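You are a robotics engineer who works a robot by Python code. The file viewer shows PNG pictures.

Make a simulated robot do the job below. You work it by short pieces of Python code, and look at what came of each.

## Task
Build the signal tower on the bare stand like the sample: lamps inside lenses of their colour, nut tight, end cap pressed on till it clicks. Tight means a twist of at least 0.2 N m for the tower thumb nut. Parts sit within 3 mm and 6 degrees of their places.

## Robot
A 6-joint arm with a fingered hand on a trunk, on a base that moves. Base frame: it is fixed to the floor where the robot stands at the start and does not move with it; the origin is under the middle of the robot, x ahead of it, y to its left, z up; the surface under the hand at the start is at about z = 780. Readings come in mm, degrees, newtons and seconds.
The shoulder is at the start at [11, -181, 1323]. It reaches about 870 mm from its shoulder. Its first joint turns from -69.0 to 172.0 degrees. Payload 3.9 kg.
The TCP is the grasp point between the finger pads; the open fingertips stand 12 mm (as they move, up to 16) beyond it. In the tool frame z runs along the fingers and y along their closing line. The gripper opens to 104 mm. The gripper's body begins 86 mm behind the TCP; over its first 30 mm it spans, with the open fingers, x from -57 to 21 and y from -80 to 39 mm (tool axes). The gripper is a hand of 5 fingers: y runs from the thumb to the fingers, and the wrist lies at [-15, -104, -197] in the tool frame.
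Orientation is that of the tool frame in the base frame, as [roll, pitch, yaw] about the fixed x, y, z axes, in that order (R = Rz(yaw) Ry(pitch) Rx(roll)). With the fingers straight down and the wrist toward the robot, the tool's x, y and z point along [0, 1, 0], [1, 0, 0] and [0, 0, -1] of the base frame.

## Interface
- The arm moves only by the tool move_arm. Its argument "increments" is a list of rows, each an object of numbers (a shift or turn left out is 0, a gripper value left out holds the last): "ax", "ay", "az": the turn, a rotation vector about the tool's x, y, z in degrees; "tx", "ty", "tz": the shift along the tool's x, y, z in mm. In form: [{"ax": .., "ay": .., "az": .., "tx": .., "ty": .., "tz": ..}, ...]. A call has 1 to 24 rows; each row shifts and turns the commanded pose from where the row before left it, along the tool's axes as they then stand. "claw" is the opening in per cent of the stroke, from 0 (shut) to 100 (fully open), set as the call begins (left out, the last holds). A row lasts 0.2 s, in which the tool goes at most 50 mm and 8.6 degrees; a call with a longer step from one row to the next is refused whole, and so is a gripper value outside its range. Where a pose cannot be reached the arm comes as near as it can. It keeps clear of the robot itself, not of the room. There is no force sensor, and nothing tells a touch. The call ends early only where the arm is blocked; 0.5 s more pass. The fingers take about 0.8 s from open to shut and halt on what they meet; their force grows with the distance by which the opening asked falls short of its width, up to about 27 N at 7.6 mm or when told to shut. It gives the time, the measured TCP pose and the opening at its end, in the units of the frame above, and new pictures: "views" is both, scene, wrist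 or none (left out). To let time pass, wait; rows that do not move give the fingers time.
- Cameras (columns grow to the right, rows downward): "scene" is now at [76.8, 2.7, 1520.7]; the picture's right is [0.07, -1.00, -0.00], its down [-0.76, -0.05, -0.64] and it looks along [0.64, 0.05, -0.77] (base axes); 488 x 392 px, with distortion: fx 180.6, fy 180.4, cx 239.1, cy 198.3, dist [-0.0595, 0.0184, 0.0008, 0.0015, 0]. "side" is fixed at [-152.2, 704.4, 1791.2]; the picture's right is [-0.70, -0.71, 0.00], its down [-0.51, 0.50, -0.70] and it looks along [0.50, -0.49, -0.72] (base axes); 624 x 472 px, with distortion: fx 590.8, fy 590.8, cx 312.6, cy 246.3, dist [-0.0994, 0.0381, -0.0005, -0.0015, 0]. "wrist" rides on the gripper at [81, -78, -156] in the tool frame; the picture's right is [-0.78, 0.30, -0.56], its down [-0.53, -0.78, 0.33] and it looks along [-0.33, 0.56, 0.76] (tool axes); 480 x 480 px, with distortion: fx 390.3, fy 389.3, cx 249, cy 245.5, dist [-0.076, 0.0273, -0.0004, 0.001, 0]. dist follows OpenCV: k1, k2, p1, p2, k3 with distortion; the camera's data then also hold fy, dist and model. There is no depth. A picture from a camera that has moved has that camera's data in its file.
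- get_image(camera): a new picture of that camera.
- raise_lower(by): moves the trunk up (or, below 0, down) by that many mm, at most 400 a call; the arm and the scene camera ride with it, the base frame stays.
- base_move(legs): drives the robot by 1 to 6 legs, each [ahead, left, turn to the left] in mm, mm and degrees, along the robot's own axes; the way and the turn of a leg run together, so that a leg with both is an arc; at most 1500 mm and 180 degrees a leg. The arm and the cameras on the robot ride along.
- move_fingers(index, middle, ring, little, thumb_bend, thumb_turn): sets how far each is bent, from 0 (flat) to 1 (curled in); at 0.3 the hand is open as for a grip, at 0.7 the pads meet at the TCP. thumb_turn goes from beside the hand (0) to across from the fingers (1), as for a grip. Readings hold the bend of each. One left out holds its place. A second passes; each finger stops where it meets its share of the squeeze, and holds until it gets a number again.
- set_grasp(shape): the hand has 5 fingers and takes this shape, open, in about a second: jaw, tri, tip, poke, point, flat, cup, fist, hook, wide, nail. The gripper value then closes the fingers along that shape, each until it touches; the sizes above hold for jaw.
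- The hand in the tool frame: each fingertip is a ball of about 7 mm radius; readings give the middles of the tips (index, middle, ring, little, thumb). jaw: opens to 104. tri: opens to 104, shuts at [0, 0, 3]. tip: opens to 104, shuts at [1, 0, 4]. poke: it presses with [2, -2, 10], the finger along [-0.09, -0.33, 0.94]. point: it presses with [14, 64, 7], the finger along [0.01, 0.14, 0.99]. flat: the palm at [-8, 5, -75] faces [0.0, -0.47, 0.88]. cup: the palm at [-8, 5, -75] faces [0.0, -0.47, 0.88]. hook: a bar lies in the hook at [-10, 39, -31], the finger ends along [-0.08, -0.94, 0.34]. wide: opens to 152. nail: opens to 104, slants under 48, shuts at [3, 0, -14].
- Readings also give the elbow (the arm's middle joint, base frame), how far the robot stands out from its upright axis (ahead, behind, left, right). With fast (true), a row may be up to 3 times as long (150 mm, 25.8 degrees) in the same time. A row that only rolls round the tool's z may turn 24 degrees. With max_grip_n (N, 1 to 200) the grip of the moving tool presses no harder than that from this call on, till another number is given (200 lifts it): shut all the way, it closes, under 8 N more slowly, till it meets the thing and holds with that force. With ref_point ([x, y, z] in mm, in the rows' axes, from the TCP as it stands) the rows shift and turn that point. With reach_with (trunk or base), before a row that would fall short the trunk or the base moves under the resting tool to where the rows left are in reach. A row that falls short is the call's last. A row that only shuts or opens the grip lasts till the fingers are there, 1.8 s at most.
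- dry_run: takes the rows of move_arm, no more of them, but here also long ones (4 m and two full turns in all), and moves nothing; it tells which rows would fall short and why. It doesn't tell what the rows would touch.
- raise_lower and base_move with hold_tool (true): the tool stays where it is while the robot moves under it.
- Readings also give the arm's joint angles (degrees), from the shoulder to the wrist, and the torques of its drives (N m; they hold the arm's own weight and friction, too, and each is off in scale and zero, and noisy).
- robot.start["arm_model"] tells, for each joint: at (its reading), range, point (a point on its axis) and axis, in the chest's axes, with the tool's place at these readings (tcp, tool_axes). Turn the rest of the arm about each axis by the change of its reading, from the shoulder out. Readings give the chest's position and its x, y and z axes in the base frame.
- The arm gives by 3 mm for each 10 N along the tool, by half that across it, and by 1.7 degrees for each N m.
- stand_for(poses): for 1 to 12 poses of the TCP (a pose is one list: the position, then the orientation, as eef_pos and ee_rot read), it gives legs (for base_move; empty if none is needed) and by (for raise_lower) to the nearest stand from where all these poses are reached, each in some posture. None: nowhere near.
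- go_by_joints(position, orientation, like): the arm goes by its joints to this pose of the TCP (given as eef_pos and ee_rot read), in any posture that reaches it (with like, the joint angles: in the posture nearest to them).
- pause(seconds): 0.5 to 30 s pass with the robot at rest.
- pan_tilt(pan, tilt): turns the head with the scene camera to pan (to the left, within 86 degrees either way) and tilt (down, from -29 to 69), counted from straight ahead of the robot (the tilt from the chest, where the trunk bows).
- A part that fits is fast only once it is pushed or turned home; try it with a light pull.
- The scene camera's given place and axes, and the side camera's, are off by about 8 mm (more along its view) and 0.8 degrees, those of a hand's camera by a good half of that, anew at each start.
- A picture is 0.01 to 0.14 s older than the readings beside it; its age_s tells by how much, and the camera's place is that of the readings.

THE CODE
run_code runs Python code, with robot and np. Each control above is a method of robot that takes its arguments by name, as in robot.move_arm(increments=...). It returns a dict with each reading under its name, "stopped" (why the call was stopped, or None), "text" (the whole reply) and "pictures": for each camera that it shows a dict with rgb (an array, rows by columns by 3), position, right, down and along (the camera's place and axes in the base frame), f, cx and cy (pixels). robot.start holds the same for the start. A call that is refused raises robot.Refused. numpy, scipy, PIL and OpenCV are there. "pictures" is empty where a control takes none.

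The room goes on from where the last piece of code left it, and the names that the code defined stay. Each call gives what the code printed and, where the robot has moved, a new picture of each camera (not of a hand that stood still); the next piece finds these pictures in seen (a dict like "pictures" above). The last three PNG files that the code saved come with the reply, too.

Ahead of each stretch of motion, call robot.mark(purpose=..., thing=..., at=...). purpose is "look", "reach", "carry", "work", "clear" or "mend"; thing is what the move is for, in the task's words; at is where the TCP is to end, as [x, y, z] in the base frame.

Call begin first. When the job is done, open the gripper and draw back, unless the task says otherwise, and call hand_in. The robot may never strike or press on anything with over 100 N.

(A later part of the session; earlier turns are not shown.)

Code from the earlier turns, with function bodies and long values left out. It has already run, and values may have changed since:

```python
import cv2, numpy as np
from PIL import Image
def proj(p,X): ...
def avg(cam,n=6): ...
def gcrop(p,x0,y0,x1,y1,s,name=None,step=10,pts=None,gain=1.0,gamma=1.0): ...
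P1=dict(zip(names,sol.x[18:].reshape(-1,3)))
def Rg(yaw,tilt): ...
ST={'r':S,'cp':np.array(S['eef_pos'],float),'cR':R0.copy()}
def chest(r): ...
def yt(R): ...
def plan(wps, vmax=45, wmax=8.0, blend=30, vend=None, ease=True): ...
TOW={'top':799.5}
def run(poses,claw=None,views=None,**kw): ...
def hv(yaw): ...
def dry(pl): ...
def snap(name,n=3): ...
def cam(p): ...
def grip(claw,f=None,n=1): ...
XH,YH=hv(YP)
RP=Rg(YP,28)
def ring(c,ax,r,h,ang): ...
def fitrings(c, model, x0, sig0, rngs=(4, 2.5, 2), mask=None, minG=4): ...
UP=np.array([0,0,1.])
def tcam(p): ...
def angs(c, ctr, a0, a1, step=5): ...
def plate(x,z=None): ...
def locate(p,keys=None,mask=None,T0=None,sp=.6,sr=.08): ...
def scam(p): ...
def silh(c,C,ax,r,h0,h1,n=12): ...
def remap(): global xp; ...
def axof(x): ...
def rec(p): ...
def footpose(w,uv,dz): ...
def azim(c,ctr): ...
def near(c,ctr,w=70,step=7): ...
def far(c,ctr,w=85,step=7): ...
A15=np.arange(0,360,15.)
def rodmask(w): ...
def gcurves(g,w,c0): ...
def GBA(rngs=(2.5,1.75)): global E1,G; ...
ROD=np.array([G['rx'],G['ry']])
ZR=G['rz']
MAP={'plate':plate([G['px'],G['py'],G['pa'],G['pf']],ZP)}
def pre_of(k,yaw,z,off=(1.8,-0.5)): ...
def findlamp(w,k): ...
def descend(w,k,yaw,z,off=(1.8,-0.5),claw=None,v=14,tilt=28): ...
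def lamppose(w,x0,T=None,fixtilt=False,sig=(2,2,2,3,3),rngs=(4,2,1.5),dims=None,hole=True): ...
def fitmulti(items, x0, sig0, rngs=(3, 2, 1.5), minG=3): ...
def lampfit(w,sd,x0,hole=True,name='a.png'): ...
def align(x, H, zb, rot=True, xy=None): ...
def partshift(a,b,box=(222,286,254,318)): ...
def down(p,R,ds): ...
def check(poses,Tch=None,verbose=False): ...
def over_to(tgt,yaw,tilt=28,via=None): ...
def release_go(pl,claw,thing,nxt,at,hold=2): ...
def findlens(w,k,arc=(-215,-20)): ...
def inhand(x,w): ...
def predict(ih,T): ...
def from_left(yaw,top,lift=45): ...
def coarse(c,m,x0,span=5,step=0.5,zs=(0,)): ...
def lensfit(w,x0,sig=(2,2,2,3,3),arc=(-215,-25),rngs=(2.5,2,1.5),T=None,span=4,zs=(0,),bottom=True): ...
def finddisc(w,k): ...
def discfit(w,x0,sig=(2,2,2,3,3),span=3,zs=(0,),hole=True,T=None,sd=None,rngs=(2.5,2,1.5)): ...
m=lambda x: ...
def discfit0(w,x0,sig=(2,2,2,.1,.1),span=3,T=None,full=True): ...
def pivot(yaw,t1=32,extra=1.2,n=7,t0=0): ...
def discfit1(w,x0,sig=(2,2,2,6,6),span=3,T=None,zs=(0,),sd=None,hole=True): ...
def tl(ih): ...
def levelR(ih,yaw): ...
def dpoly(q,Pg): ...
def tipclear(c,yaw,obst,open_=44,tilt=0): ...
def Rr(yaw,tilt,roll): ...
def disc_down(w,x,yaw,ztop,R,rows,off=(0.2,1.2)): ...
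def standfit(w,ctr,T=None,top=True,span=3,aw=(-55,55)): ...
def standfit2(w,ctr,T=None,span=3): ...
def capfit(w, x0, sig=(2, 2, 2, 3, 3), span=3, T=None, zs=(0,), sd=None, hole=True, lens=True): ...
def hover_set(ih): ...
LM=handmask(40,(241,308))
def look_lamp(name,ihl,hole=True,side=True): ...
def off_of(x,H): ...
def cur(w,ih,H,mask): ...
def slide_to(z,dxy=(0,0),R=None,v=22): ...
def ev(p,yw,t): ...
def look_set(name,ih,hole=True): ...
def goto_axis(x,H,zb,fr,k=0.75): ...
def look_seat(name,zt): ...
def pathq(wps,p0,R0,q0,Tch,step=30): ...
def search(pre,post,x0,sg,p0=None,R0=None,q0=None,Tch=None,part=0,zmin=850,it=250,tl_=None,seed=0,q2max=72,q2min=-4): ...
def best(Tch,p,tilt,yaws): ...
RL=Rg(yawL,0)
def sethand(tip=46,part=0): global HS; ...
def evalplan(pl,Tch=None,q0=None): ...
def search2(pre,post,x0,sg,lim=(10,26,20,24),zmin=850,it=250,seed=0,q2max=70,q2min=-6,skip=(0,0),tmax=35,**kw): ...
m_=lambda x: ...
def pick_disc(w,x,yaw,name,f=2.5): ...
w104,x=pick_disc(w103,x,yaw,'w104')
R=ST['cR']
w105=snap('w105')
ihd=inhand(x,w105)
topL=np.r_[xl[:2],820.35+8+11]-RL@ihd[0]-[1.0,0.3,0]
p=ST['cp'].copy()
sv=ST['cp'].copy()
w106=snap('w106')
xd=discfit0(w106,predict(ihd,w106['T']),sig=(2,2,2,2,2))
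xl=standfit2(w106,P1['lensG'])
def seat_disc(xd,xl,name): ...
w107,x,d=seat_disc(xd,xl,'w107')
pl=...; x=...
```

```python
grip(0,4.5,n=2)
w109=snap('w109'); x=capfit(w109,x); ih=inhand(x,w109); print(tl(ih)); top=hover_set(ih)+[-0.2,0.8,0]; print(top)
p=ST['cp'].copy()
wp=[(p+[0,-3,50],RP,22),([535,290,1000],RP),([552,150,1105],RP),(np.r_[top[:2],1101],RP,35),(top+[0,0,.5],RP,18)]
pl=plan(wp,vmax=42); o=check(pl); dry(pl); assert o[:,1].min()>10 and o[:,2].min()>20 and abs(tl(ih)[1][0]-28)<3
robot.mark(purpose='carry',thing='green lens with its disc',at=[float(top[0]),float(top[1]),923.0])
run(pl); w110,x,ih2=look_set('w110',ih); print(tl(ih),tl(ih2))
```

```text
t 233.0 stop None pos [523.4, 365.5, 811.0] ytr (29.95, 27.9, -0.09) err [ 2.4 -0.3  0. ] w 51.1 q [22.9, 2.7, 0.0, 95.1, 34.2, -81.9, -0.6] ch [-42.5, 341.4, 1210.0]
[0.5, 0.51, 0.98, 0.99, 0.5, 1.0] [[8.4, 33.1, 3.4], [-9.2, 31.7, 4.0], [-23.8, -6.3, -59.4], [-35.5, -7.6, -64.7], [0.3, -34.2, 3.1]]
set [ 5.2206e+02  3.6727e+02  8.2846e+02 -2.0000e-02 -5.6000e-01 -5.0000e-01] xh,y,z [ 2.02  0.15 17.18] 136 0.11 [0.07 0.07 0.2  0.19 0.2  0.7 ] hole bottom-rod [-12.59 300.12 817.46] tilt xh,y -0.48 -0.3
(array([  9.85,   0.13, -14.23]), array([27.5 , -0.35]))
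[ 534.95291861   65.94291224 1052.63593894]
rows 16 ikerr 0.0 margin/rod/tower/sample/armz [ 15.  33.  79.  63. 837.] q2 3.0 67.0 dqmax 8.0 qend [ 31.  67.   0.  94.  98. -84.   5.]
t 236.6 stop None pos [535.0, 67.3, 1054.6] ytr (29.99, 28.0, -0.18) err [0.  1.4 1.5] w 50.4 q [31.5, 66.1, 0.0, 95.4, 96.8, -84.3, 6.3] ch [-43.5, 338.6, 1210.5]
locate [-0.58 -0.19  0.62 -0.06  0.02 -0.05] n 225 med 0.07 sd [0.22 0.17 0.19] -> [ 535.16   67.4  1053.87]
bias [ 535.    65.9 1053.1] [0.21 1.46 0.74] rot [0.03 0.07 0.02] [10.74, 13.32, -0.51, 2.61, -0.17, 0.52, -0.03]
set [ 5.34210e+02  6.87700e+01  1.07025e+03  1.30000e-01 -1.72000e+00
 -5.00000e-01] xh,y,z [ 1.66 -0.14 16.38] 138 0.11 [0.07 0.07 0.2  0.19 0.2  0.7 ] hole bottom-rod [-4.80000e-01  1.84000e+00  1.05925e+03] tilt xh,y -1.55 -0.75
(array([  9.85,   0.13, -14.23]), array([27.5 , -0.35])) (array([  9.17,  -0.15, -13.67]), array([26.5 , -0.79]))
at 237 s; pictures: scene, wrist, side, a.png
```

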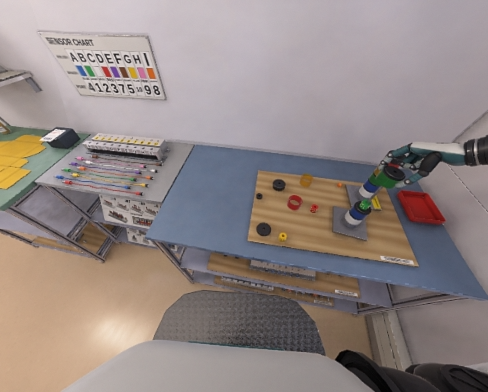

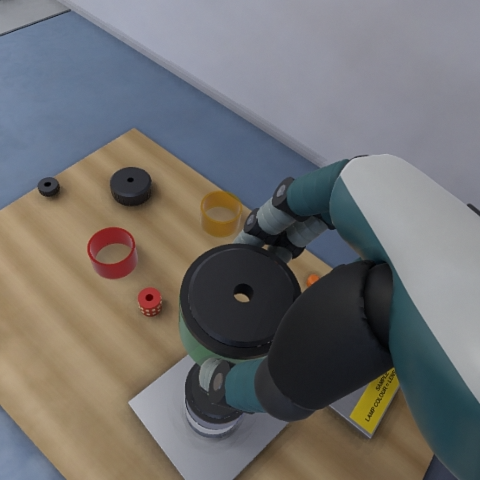

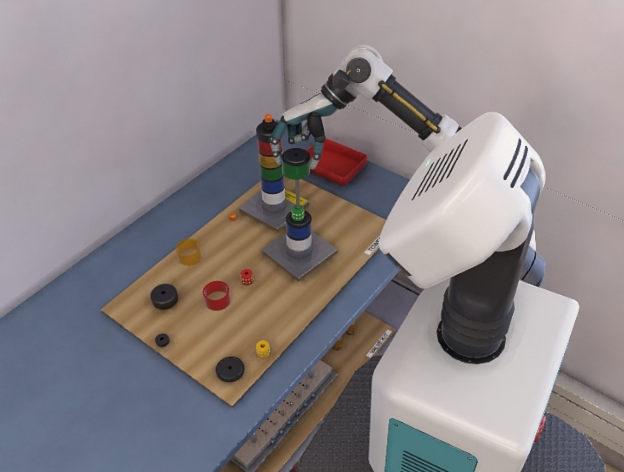

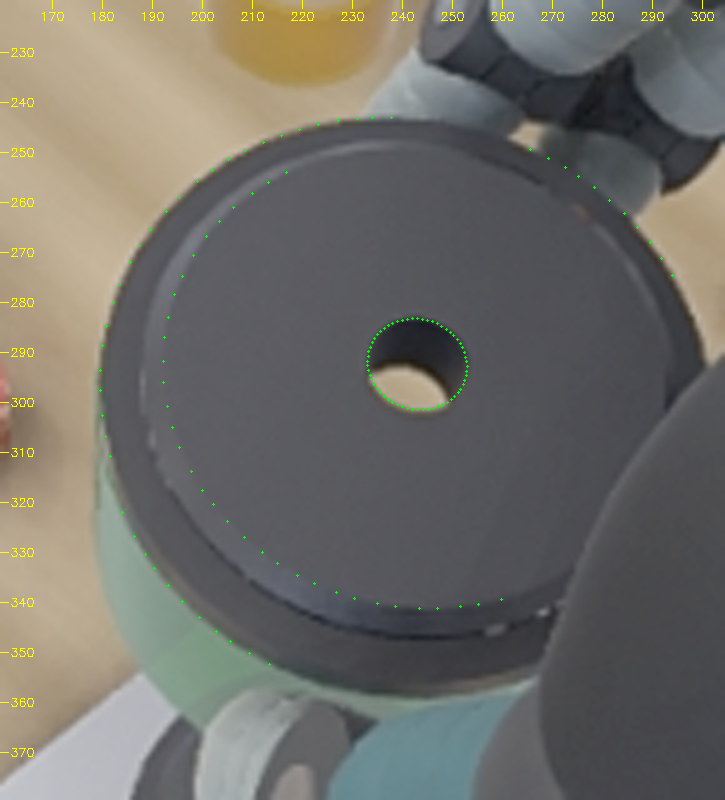

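```python
ih=ih2
goto_axis(x,11,ZR-6,[.85,.68,.52,.3,0],k=.8)
w111,x,ih2=look_set('w111',ih,hole=False); print(tl(ih2))
if abs(ih2[0][2]-ih[0][2])<1.5:
    goto_axis(x,11,1027.5,[.85,.55,.2,0]); w112,x,ih3=look_set('w112',ih2,hole=False); print(tl(ih3))
    Image.fromarray(np.hstack([w111['im'],w112['im']])).save('a.png')
```

```text
t 238.1 stop None pos [536.3, 64.4, 1043.7] ytr (29.99, 28.0, -0.18) err [ 1.  -0.1  1. ] w 49.6 q [30.0, 66.1, 0.0, 94.9, 96.8, -83.2, 5.1] ch [-43.5, 338.7, 1210.5]
locate [-0.16  0.38  0.49 -0.05  0.   -0.02] n 223 med 0.08 sd [0.21 0.16 0.19] -> [ 536.04   65.2  1043.06]
bias [ 535.3   64.5 1042.7] [0.71 0.73 0.36] rot [-0.03  0.08  0.02] [10.0, 14.28, -0.46, 2.48, -0.19, 0.65, 0.08]
set [ 5.35330e+02  6.66100e+01  1.05931e+03  1.01000e+00 -2.80000e+00
 -5.00000e-01] xh,y,z [ 1.58  0.09 16.24] 81 0.08 [0.09 0.12 0.31 0.26 0.23 0.7 ] hole bottom-rod [ 4.80000e-01 -1.10000e-01  1.04832e+03] tilt xh,y -2.93 -0.52
(array([  9.02,   0.07, -13.6 ]), array([25.09, -0.6 ]))
t 239.4 stop None pos [536.4, 65.1, 1022.8] ytr (29.99, 28.0, -0.18) err [1.4 0.5 0.9] w 49.9 q [27.1, 65.8, 0.0, 94.8, 96.6, -80.6, 3.5] ch [-43.4, 338.8, 1210.5]
locate [ 0.59  0.16  0.98 -0.05  0.06 -0.1 ] n 224 med 0.07 sd [0.2  0.14 0.18] -> [ 536.37   65.59 1022.26]
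bias [ 535.    64.6 1021.9] [1.4  1.04 0.38] rot [0.03 0.04 0.04] [9.57, 15.02, -0.8, 2.62, -0.07, 0.67, -0.02]
set [ 5.3564e+02  6.6960e+01  1.0385e+03  1.0300e+00 -2.8800e+00 -5.0000e-01] xh,y,z [ 1.55  0.05 16.25] 82 0.07 [0.09 0.12 0.31 0.26 0.23 0.7 ] hole bottom-rod [7.80000e-01 2.50000e-01 1.02752e+03] tilt xh,y -3.01 -0.55
(array([  9.  ,   0.04, -13.61]), array([25.04, -0.57]))
at 239 s; pictures: scene, wrist, side, a.png
```

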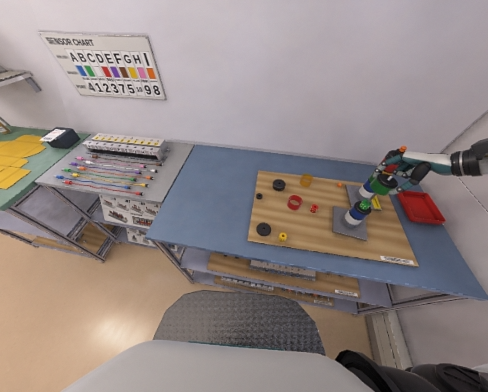

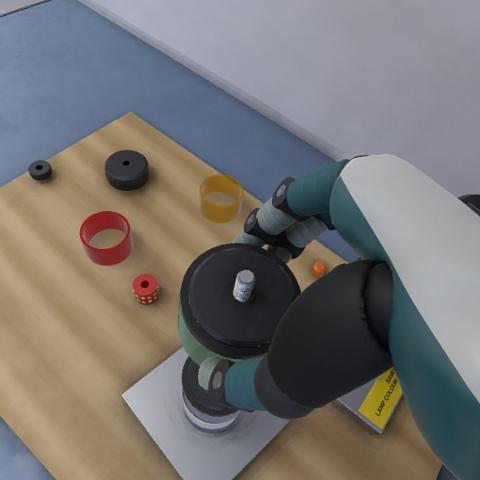

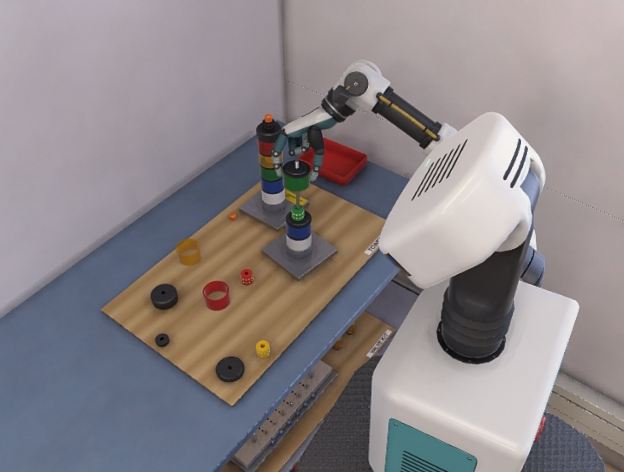

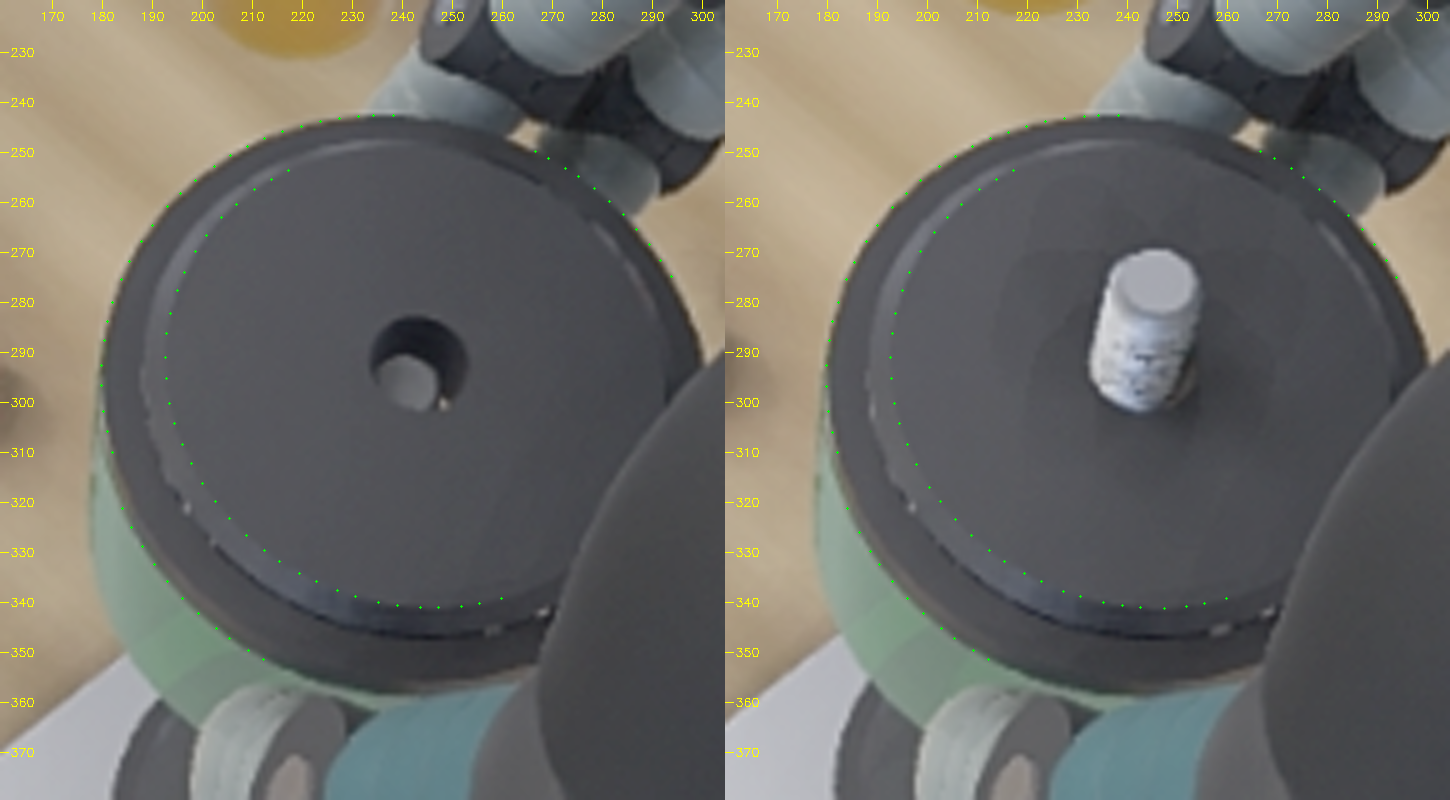

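```python
run(down(ST['cp']+[-0.7,-0.15,0],RP,[1.5,3.5,6,10,15]))
w113,x,ih4=look_set('w113',ih3,hole=False); print(tl(ih4))
if abs(ih4[0][2]-ih3[0][2])<1.5:
    p,R=align(x,11,940.3-11+6,rot=True); print(p,yt(R))
    pl=plan([(p,R)],vmax=22); check(pl); run(pl)
    w114,x,ih5=look_set('w114',ih4,hole=False); print(tl(ih5))
    sd=avg('side',6); cs=scam(sd); u=proj(cs,np.r_[ROD,917])[0].astype(int)
    Image.fromarray(np.hstack([w114['im'],gcrop(sd,u[0]-30,u[1]-25,u[0]+30,u[1]+25,16,gamma=.7)])).save('a.png')
```

```text
t 240.8 stop None pos [533.9, 64.7, 1007.6] ytr (29.95, 28.0, -0.09) err [-0.4  0.3  0.7] w 49.9 q [24.5, 66.1, 0.0, 94.9, 96.9, -78.4, 2.2] ch [-43.6, 338.7, 1210.5]
locate [-0.33  0.28  0.1  -0.05  0.04 -0.06] n 223 med 0.06 sd [0.17 0.12 0.16] -> [ 534.72   64.68 1006.92]
bias [ 534.3   64.4 1006.9] [0.44 0.27 0.04] rot [ 0.01  0.04 -0.01] [10.07, 14.8, -0.09, 2.8, -0.21, 0.53, -0.03]
set [ 5.34020e+02  6.67100e+01  1.02313e+03  1.08000e+00 -2.99000e+00
 -5.00000e-01] xh,y,z [ 2.11  0.41 16.21] 80 0.09 [0.1  0.12 0.32 0.26 0.23 0.7 ] hole bottom-rod [-8.40000e-01  3.00000e-02  1.01214e+03] tilt xh,y -3.13 -0.56
(array([  9.48,   0.41, -13.31]), array([24.9 , -0.59]))
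[535.21696751  64.10536558 930.20455043] (29.98, 24.87, -0.56)
rows 5 ikerr 0.0 margin/rod/tower/sample/armz [  37.   13.    8.   56. 1000.] q2 60.0 66.0 dqmax 2.0 qend [ 18.  60.   0.  93.  90. -74.  -4.]
t 242.3 stop None pos [536.7, 64.3, 931.2] ytr (30.04, 25.0, -0.73) err [1.5 0.2 1. ] w 49.8 q [18.6, 60.4, 0.0, 93.4, 89.3, -74.3, -3.4] ch [-43.7, 338.9, 1210.5]
locate [-0.67  0.4  -0.08 -0.08  0.01 -0.05] n 212 med 0.07 sd [0.11 0.07 0.13] -> [537.42  63.64 930.94]
bias [535.2  64.1 930.2] [ 2.2  -0.46  0.74] rot [0.12 0.13 0.06] [9.5, 14.98, -0.6, 3.76, -0.29, 0.72, 0.0]
set [ 5.3559e+02  6.6780e+01  9.4696e+02 -5.0000e-01  7.2000e-01 -5.0000e-01] xh,y,z [ 3.630e+00 -1.000e-02  1.602e+01] 74 0.09 [0.1  0.11 0.33 0.3  0.23 0.7 ] hole bottom-rod [ 1.0300e+00 -6.1000e-01  9.3596e+02] tilt xh,y 0.88 -0.07
(array([ 10.07,  -0.18, -12.97]), array([25.92, -0.69]))
at 242 s; pictures: scene, wrist, side, a.png
```

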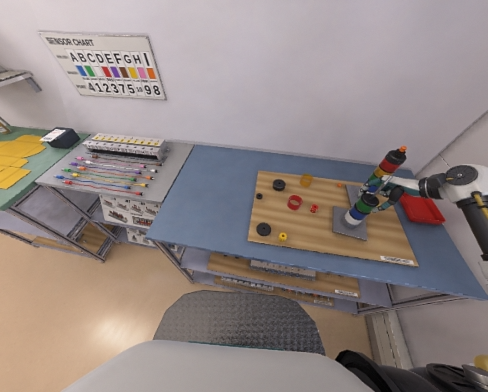

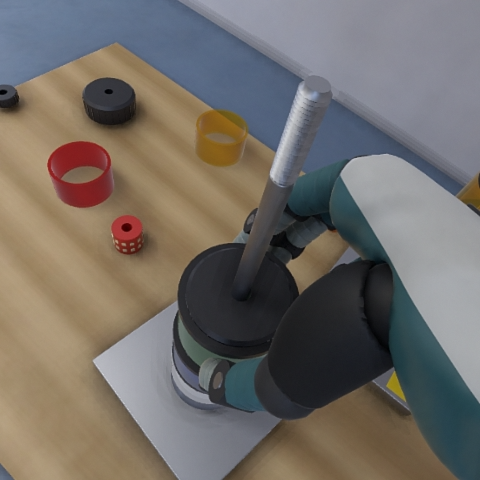

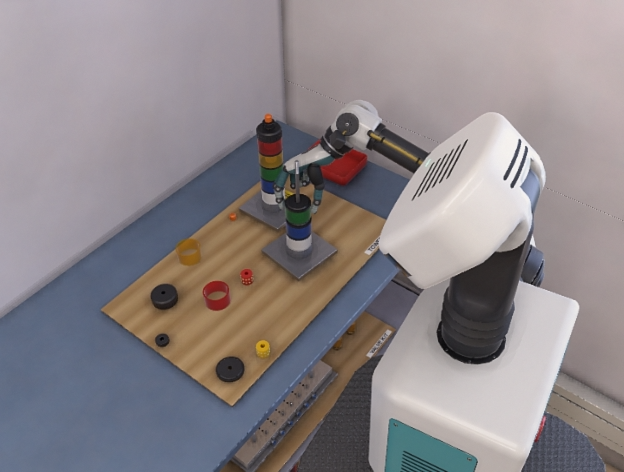

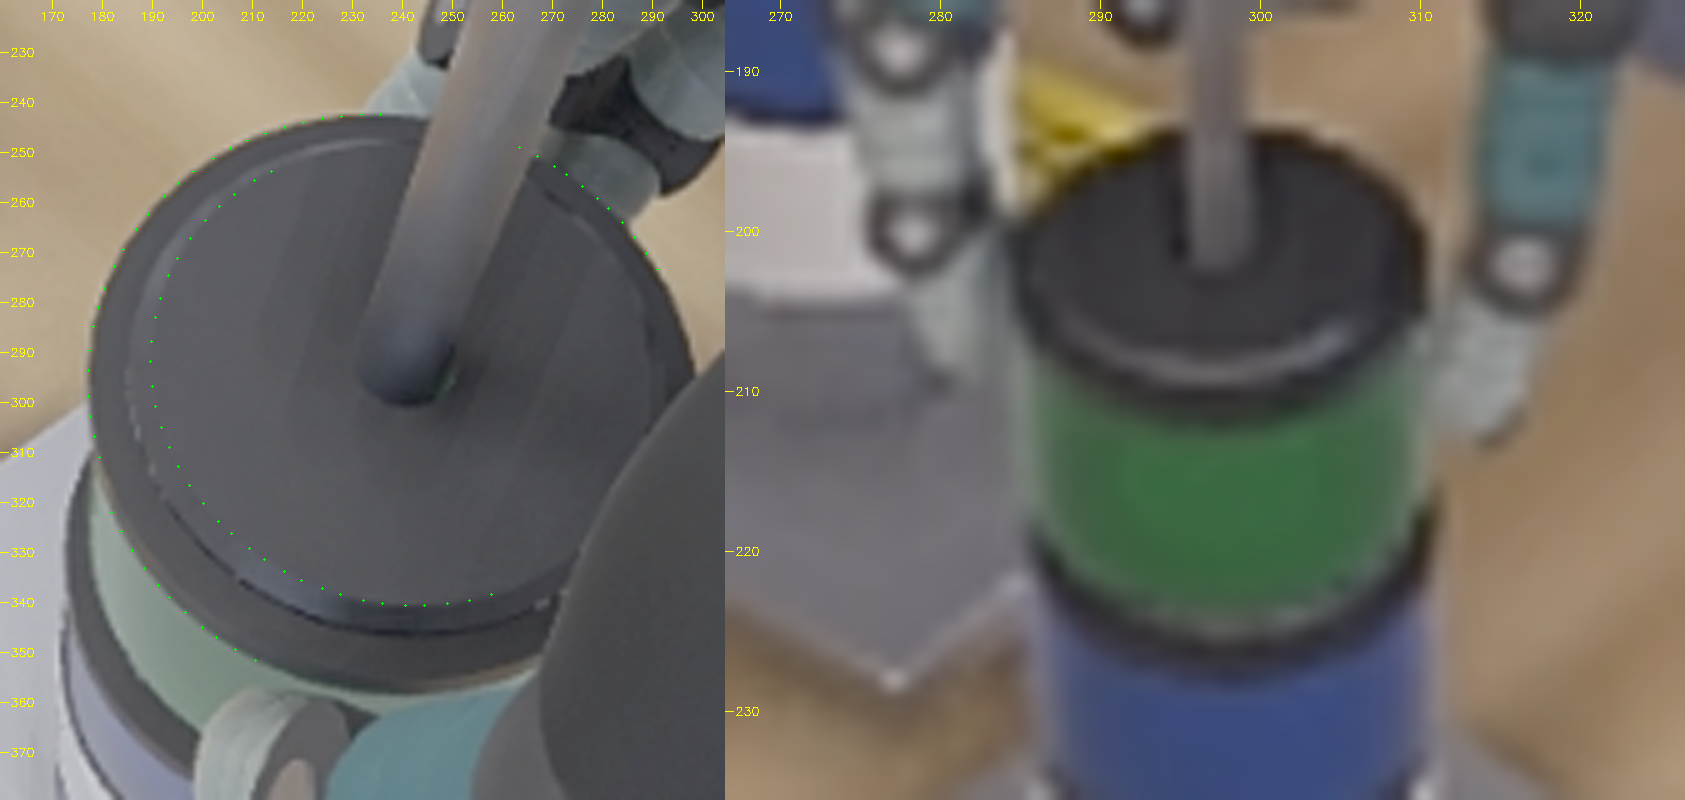

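```python
run(down(ST['cp']+[-1.5,1.2,0],R,[1.5,4.8,7.3]))
robot.mark(purpose='clear',thing='green lens',at=[float(v) for v in ST['cp']])
grip(74)
w115,x=look_seat('w115',940.0); TOW['top']=940.3
Tch=chest(ST['r'])
for yw in range(0,76,15): print(yw,ev(pre_of('lampY',yw,808),yw,28),ev(pre_of('lampY',yw,860),yw,28))
```

```text
t 243.2 stop None pos [535.2, 63.4, 924.6] ytr (30.05, 24.9, -0.54) err [ 1.5 -1.9  1.7] w 49.8 q [17.1, 60.6, 0.0, 93.9, 89.4, -72.9, -3.6] ch [-43.6, 338.8, 1210.5]
t 244.8 stop None pos [535.1, 63.4, 924.8] ytr (29.99, 24.9, -0.63) err [ 1.4 -1.9  1.9] w 76.7 q [17.1, 60.6, 0.0, 93.9, 89.4, -73.0, -3.6] ch [-43.7, 338.8, 1210.5]
[0.4, 0.4, 0.95, 0.97, 0.4, 0.99] [[8.8, 44.4, 4.3], [-8.8, 46.3, 4.0], [-24.6, -7.4, -55.1], [-35.8, -8.4, -62.1], [0.5, -46.6, 3.0]]
locate [-0.17 -0.04  0.87  0.01  0.03  0.03] n 213 med 0.07 sd [0.1  0.06 0.13] -> [534.18  64.34 923.35]
bias [533.7  65.3 922.9] [ 0.47 -0.96  0.44] rot [0.03 0.07 0.05] [9.53, 13.72, -0.53, 2.83, -0.24, 0.55, -0.03]
set [ 5.3378e+02  6.7160e+01  9.3975e+02 -1.0000e-02  3.0000e-02 -5.0000e-01] xh,y,z [ 2.64  1.06 16.4 ] 67 0.12 [0.15 0.15 0.45 0.37 0.26 0.7 ] hole bottom-rod [-8.8000e-01 -1.0000e-01  9.2875e+02] tilt xh,y 0.03 0.0
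0 ([-10.0, -7.0, 0.0, 129.0, 9.0, -74.0, 21.0], [15.0, 163.0, 315.0, 21.0]) ([-5.0, -8.0, 0.0, 136.0, 7.0, -85.0, 22.0], [8.0, 163.0, 315.0, 23.0])
15 ([-7.0, 5.0, 0.0, 128.0, 26.0, -77.0, 15.0], [16.0, 152.0, 306.0, 18.0]) ([-3.0, 6.0, 0.0, 135.0, 26.0, -87.0, 20.0], [9.0, 150.0, 306.0, 20.0])
30 ([-2.0, 13.0, 0.0, 124.0, 41.0, -81.0, 7.0], [20.0, 111.0, 277.0, 24.0]) ([1.0, 16.0, 0.0, 131.0, 43.0, -87.0, 14.0], [13.0, 110.0, 275.0, 32.0])
45 ([3.0, 17.0, 0.0, 118.0, 53.0, -87.0, -4.0], [26.0, 75.0, 240.0, 32.0]) ([6.0, 20.0, 0.0, 125.0, 57.0, -92.0, 4.0], [19.0, 73.0, 238.0, 43.0])
60 ([10.0, 16.0, 0.0, 111.0, 60.0, -97.0, -16.0], [18.0, 48.0, 209.0, 37.0]) ([13.0, 19.0, 0.0, 118.0, 65.0, -100.0, -8.0], [15.0, 47.0, 208.0, 49.0])
75 ([17.0, 13.0, 0.0, 104.0, 63.0, -108.0, -28.0], [7.0, 39.0, 189.0, 43.0]) ([20.0, 16.0, 0.0, 110.0, 68.0, -112.0, -19.0], [3.0, 39.0, 188.0, 54.0])
at 245 s; pictures: scene, wrist, side, a.png
```

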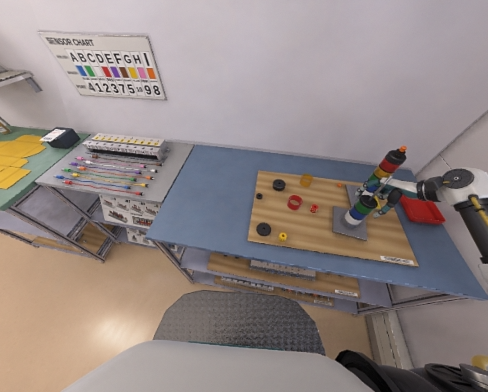

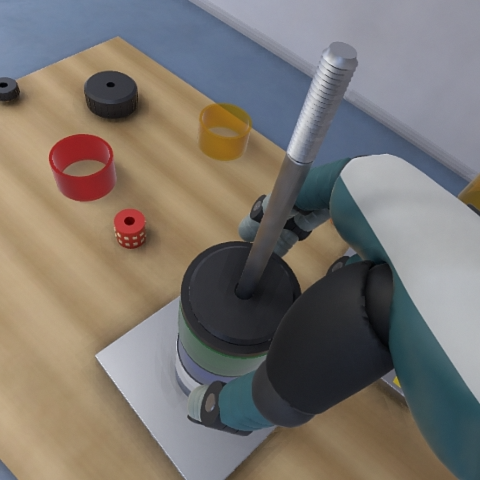

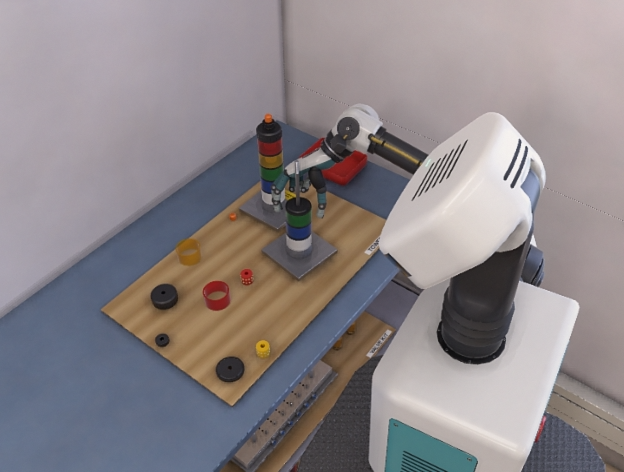

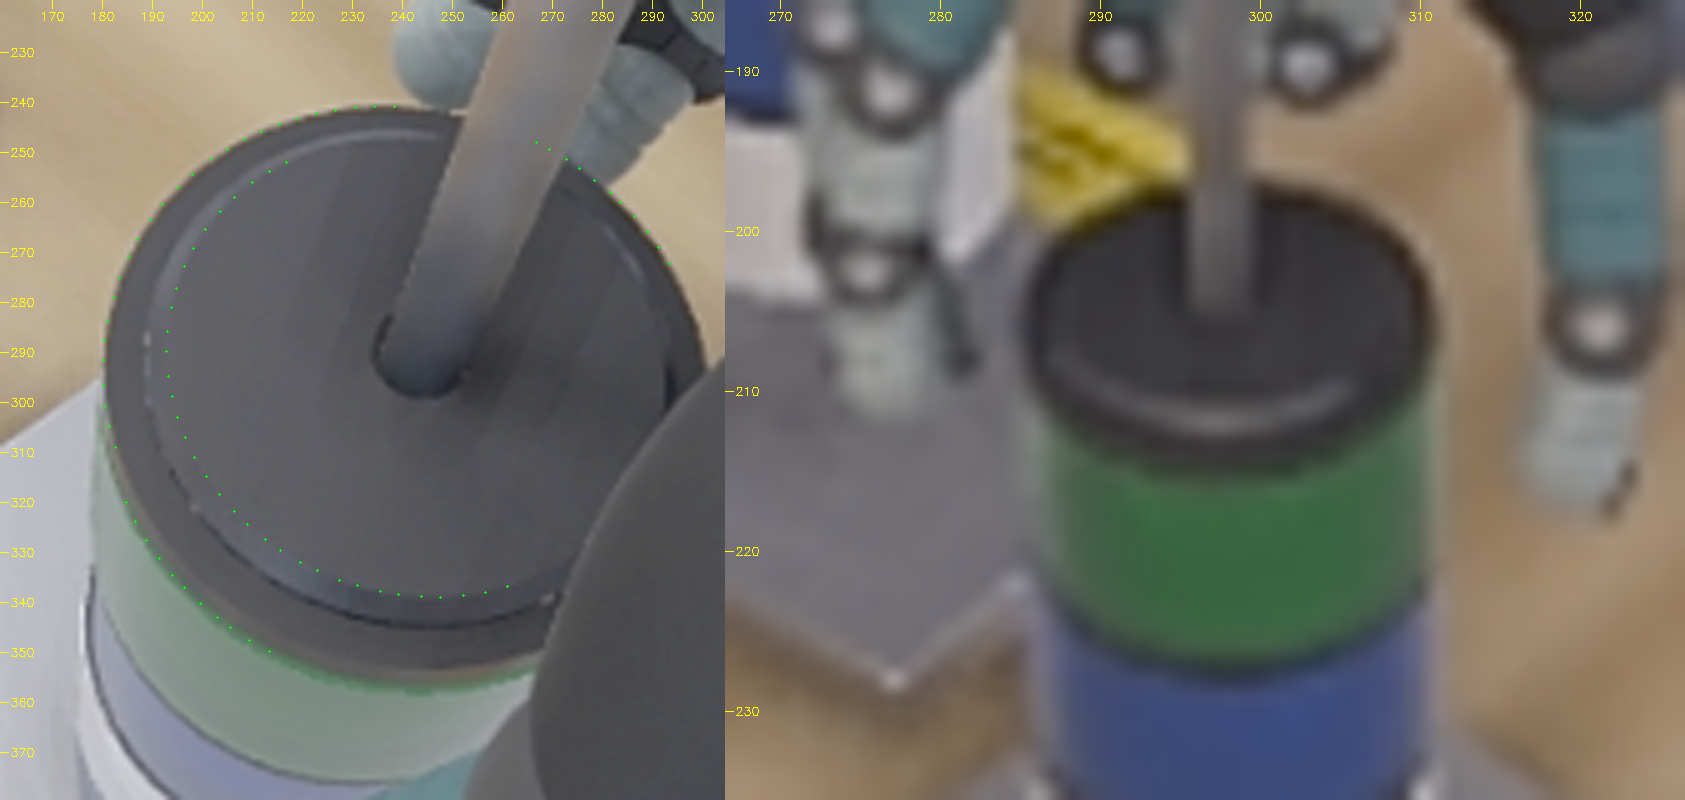

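```python
yaw=40; tgt=pre_of('lampY',yaw,850)
VB=[([545,150,1090],RP),([480,255,965],Rg(36,28))]
pl=plan(over_to(tgt,yaw,via=VB)); o=check(pl); dry(pl); assert o[:,1].min()>10
robot.mark(purpose='reach',thing='yellow lamp',at=[float(v) for v in pre_of('lampY',yaw,808)])
run(pl)
w116=snap('w116'); i=findlamp(w116,'lampY'); gcrop(w116,170,260,300,400,6,'a.png',pts=i['fit'])
```

```text
rows 15 ikerr 0.0 margin/rod/tower/sample/armz [ 15.  14.   8.  53. 827.] q2 18.0 65.0 dqmax 7.0 qend [  4.  18.   0. 126.  52. -89.   6.]
t 248.3 stop None pos [391.4, 307.9, 847.9] ytr (39.7, 28.1, -0.0) err [ 1.5  2.5 -2.1] w 76.7 q [3.9, 17.4, 0.0, 125.4, 51.2, -89.1, 5.8] ch [-44.7, 340.3, 1210.9]
lampY [387.79 308.31] [-0.6  1.9] 45 0.2
at 248 s; pictures: scene, wrist, side, a.png
```

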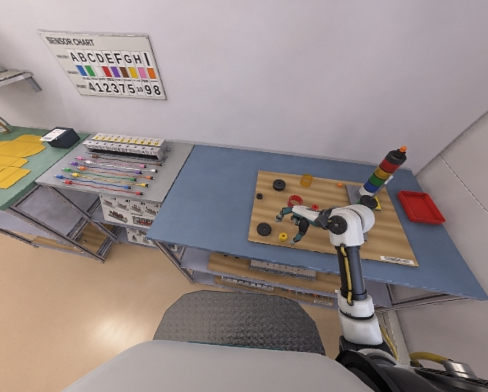

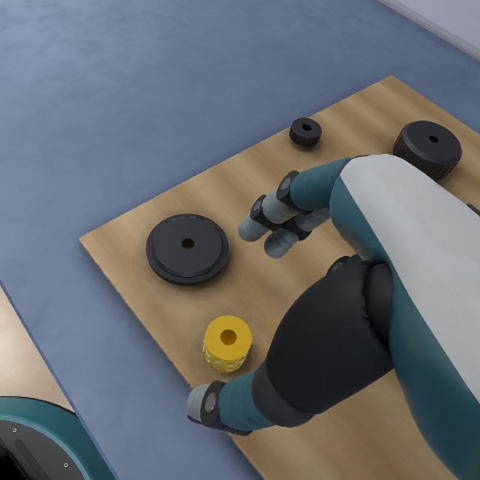

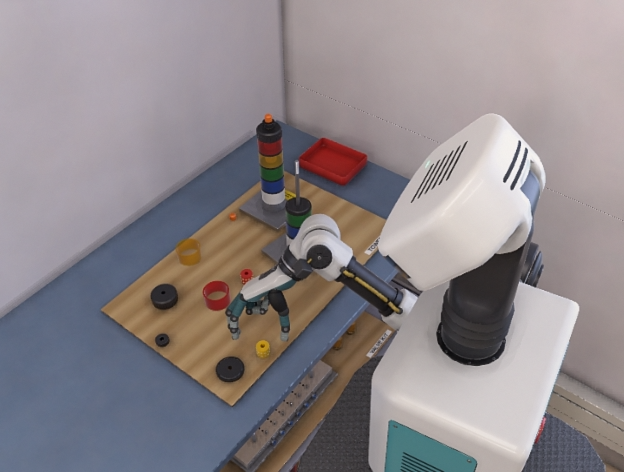

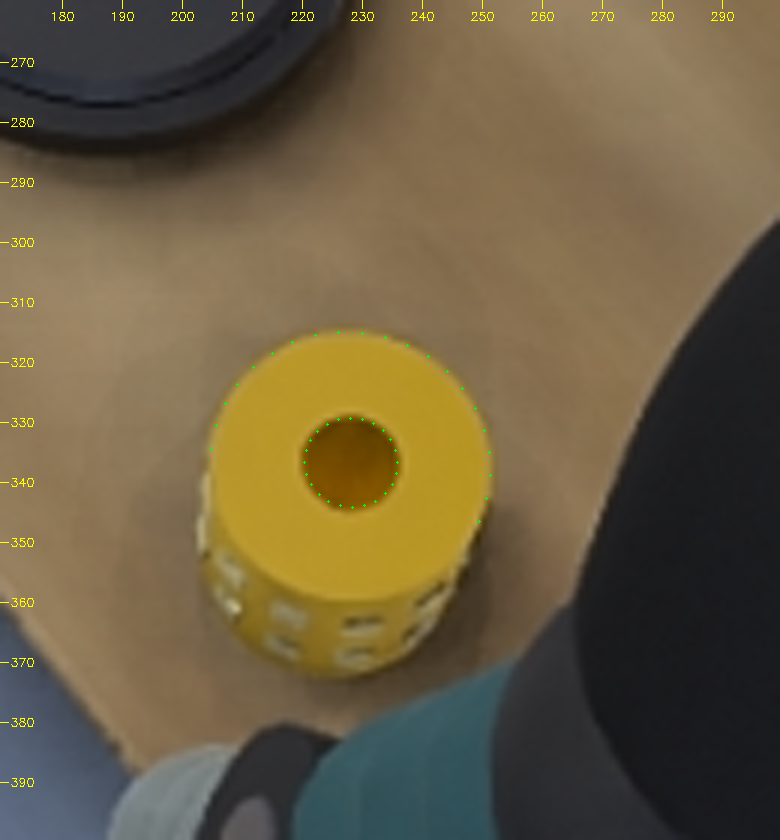

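```python
descend(w116,'lampY',yaw,807,claw=42)
grip(0,4,n=2)
w117=snap('w117'); x=lamppose(w117,np.r_[P1['lampY'],0,0]); gcrop(w117,180,250,300,380,6,'b.png',pts=w117['fi']['fit'])
ihl=inhand(x,w117); print(tl(ihl)); top=np.r_[ROD,ZR+5+25]-RP@ihl[0]-[0.4,0.8,0]; print(top)
p=ST['cp'].copy(); assert 12<ST['r']['grip_width']<24 and w117['fi']['n']>80
pl=plan([(p+[3,-2,45],Rg(yaw,28),25),([480,255,975],Rg(36,28)),([545,150,top[2]+12],RP),(top+[0,0,7],RP,35),(top,RP,15)]); o=check(pl); dry(pl); assert o[:,1].min()>10
robot.mark(purpose='carry',thing='yellow lamp',at=[float(top[0]),float(top[1]),960.0])
run(pl)
def look_lamp2(name,ihl):
    w=snap(name); locate(w,mask=LM); rec(w); sd=avg('side',6); x0=predict(ihl,w['TL']); x0[3:5]+=-2.5*XH[:2]; x=lampfit(w,sd,x0); return w,x,inhand(x,w)
w118,x,ihl=look_lamp2('w118',ihl); print(tl(ihl))
```

```text
t 249.5 stop None pos [390.0, 305.6, 806.6] ytr (39.75, 28.1, -0.09) err [ 2.7  0.7 -1.4] w 43.8 q [1.2, 15.3, 0.0, 120.7, 49.4, -84.9, -0.1] ch [-44.9, 340.5, 1210.9]
t 251.3 stop None pos [390.2, 305.6, 807.1] ytr (39.75, 28.1, -0.09) err [ 2.9  0.7 -0.9] w 20.3 q [1.3, 15.3, 0.0, 120.8, 49.3, -84.9, 0.0] ch [-45.0, 340.4, 1210.9]
[0.62, 0.62, 0.97, 0.98, 0.62, 1.0] [[9.4, 17.3, 3.6], [-9.3, 17.3, 3.6], [-24.7, -6.7, -57.8], [-36.1, -7.7, -63.6], [0.4, -18.5, 3.0]]
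lamp [3.8883e+02 3.0806e+02 8.1342e+02 1.6000e-01 1.2800e+00 4.4200e+00
 1.2950e+01] rel [-0.94  2.26  5.99] 102 0.1 [0.18 0.17 0.5  0.56 0.58]
(array([ 4.89,  0.72, -4.18]), array([29.  ,  0.87]))
[ 534.81696522   64.05969234 1078.83839884]
rows 13 ikerr 0.0 margin/rod/tower/sample/armz [ 19.  35.  93.  72. 824.] q2 15.0 65.0 dqmax 6.0 qend [ 36.  65.   0.  93.  96. -89.   6.]
t 254.4 stop None pos [535.1, 64.0, 1081.1] ytr (29.85, 28.2, -0.09) err [ 0.3 -0.1  2.3] w 17.6 q [35.9, 65.8, 0.0, 94.4, 97.0, -88.2, 7.8] ch [-42.9, 339.5, 1210.4]
locate [-0.24  0.1   0.37 -0.    0.01 -0.1 ] n 232 med 0.06 sd [0.24 0.19 0.2 ] -> [ 535.2    63.84 1079.91]
bias [ 534.8   64.1 1078.8] [ 0.38 -0.22  1.07] rot [ 0.17  0.13 -0.01] [10.09, 13.55, 0.21, 2.68, -0.11, 0.72, -0.02]
lamp [ 5.34800e+02  6.70100e+01  1.08393e+03 -4.20000e-01  1.00000e-02
 -1.10000e+00] rel [-0.4   3.17  4.02] 136 0.22 [0.11 0.08 0.26 0.27 0.32 0.24] bottom-rod [ 0.32 -0.25  4.11] tilt xh,y (np.float64(0.22), np.float64(-0.36))
(array([ 4.49,  1.23, -2.15]), array([28.43, -0.39]))
at 254 s; pictures: scene, wrist, side, b.png, a.png
```

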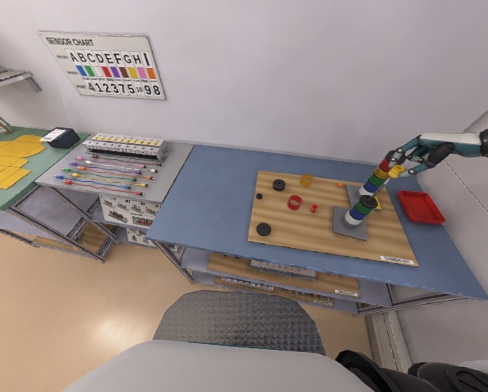

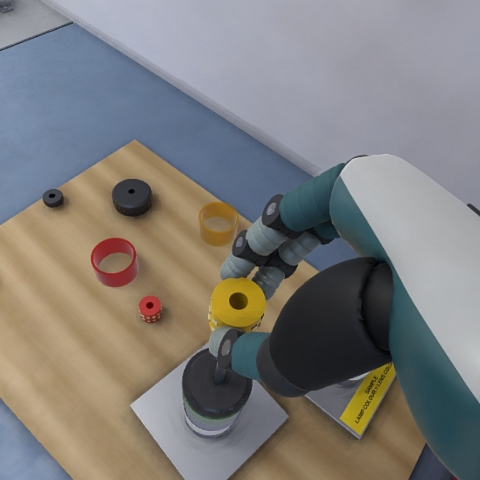

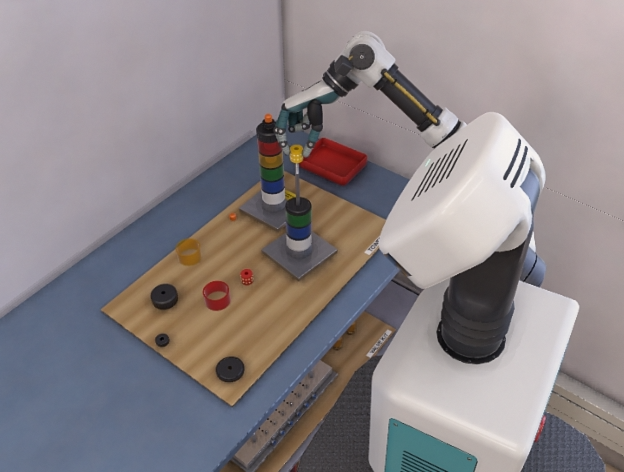

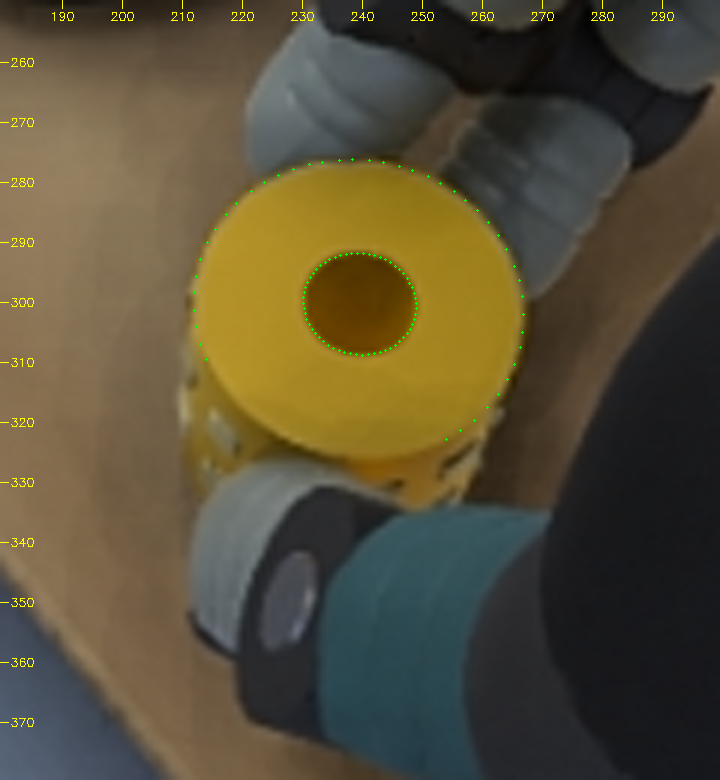

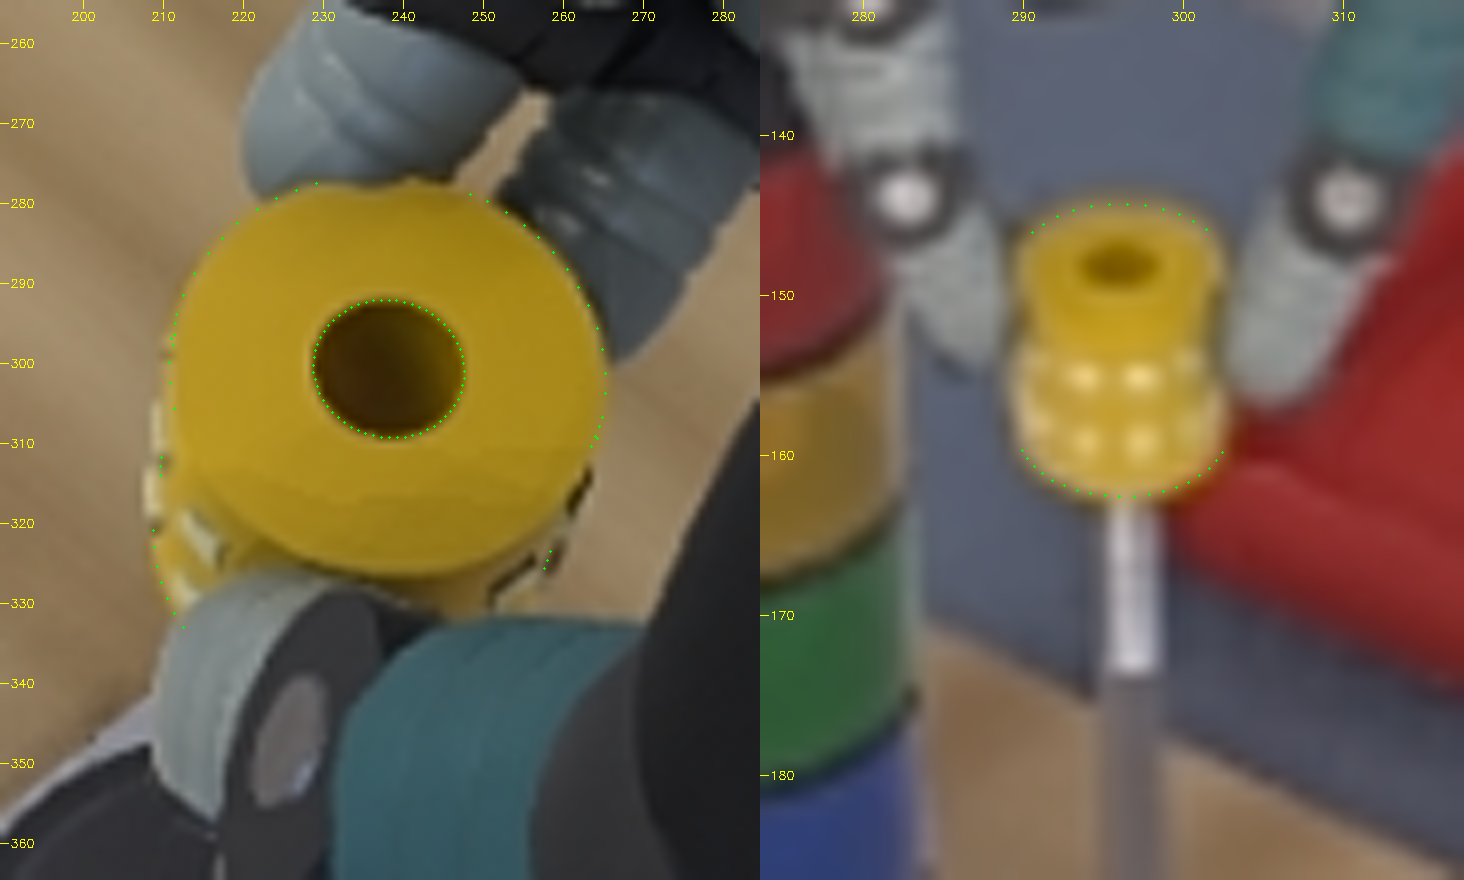

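```python
BOX=(207,283,231,323); R=ST['cR']
goto_axis(x,25,ZR-5,[.82,.62,.45,.25,0],k=.7)
w119=snap('w119'); s=partshift(w118,w119,box=BOX); x=cur(w119,ihl,25,LM)
if np.linalg.norm(s)<2:
    goto_axis(x,25,1027.5,[.85,.55,.2,0],k=.7); w120=snap('w120'); s=partshift(w118,w120,box=BOX); x=cur(w120,ihl,25,LM)
    gcrop(w120,190,255,285,355,9,'a.png',pts=proj(cam(dict(w120,T=w120['TL'])),ring(np.r_[ROD,ZR],UP,3,0,A15)))
```

```text
t 255.8 stop None pos [535.3, 63.4, 1070.6] ytr (29.89, 28.1, -0.18) err [ 0.7 -0.8  0.9] w 17.6 q [34.4, 65.7, 0.0, 94.6, 96.8, -87.0, 7.2] ch [-43.1, 339.4, 1210.4]
shift px [ 0.09 -0.01] 0.97
locate [ 0.34  0.95  0.91 -0.02  0.08 -0.11] n 229 med 0.07 sd [0.27 0.2  0.2 ] -> [ 535.77   64.74 1070.11]
bias [ 534.6   64.2 1069.7] [1.17 0.5  0.38] rot [0.15 0.14 0.  ] [9.81, 13.57, 0.1, 2.61, -0.02, 0.68, -0.04]
bottom-rod [0.88 0.64] zb 1049.1
t 257.0 stop None pos [535.0, 63.6, 1049.6] ytr (29.89, 28.1, -0.18) err [ 1.  -0.2  1.5] w 17.6 q [30.3, 66.8, 0.0, 94.8, 97.7, -83.3, 5.2] ch [-43.1, 339.5, 1210.4]
shift px [-0.12  0.19] 0.754
locate [-0.81 -0.44  0.62  0.01 -0.03 -0.1 ] n 227 med 0.06 sd [0.23 0.16 0.19] -> [ 534.7    63.17 1048.39]
bias [ 534.    63.8 1048.1] [ 0.72 -0.62  0.29] rot [0.14 0.15 0.04] [9.69, 13.99, -0.35, 2.02, -0.25, 0.63, -0.04]
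bottom-rod [-0.19 -0.93] zb 1027.4
at 257 s; pictures: scene, wrist, side, a.png
```

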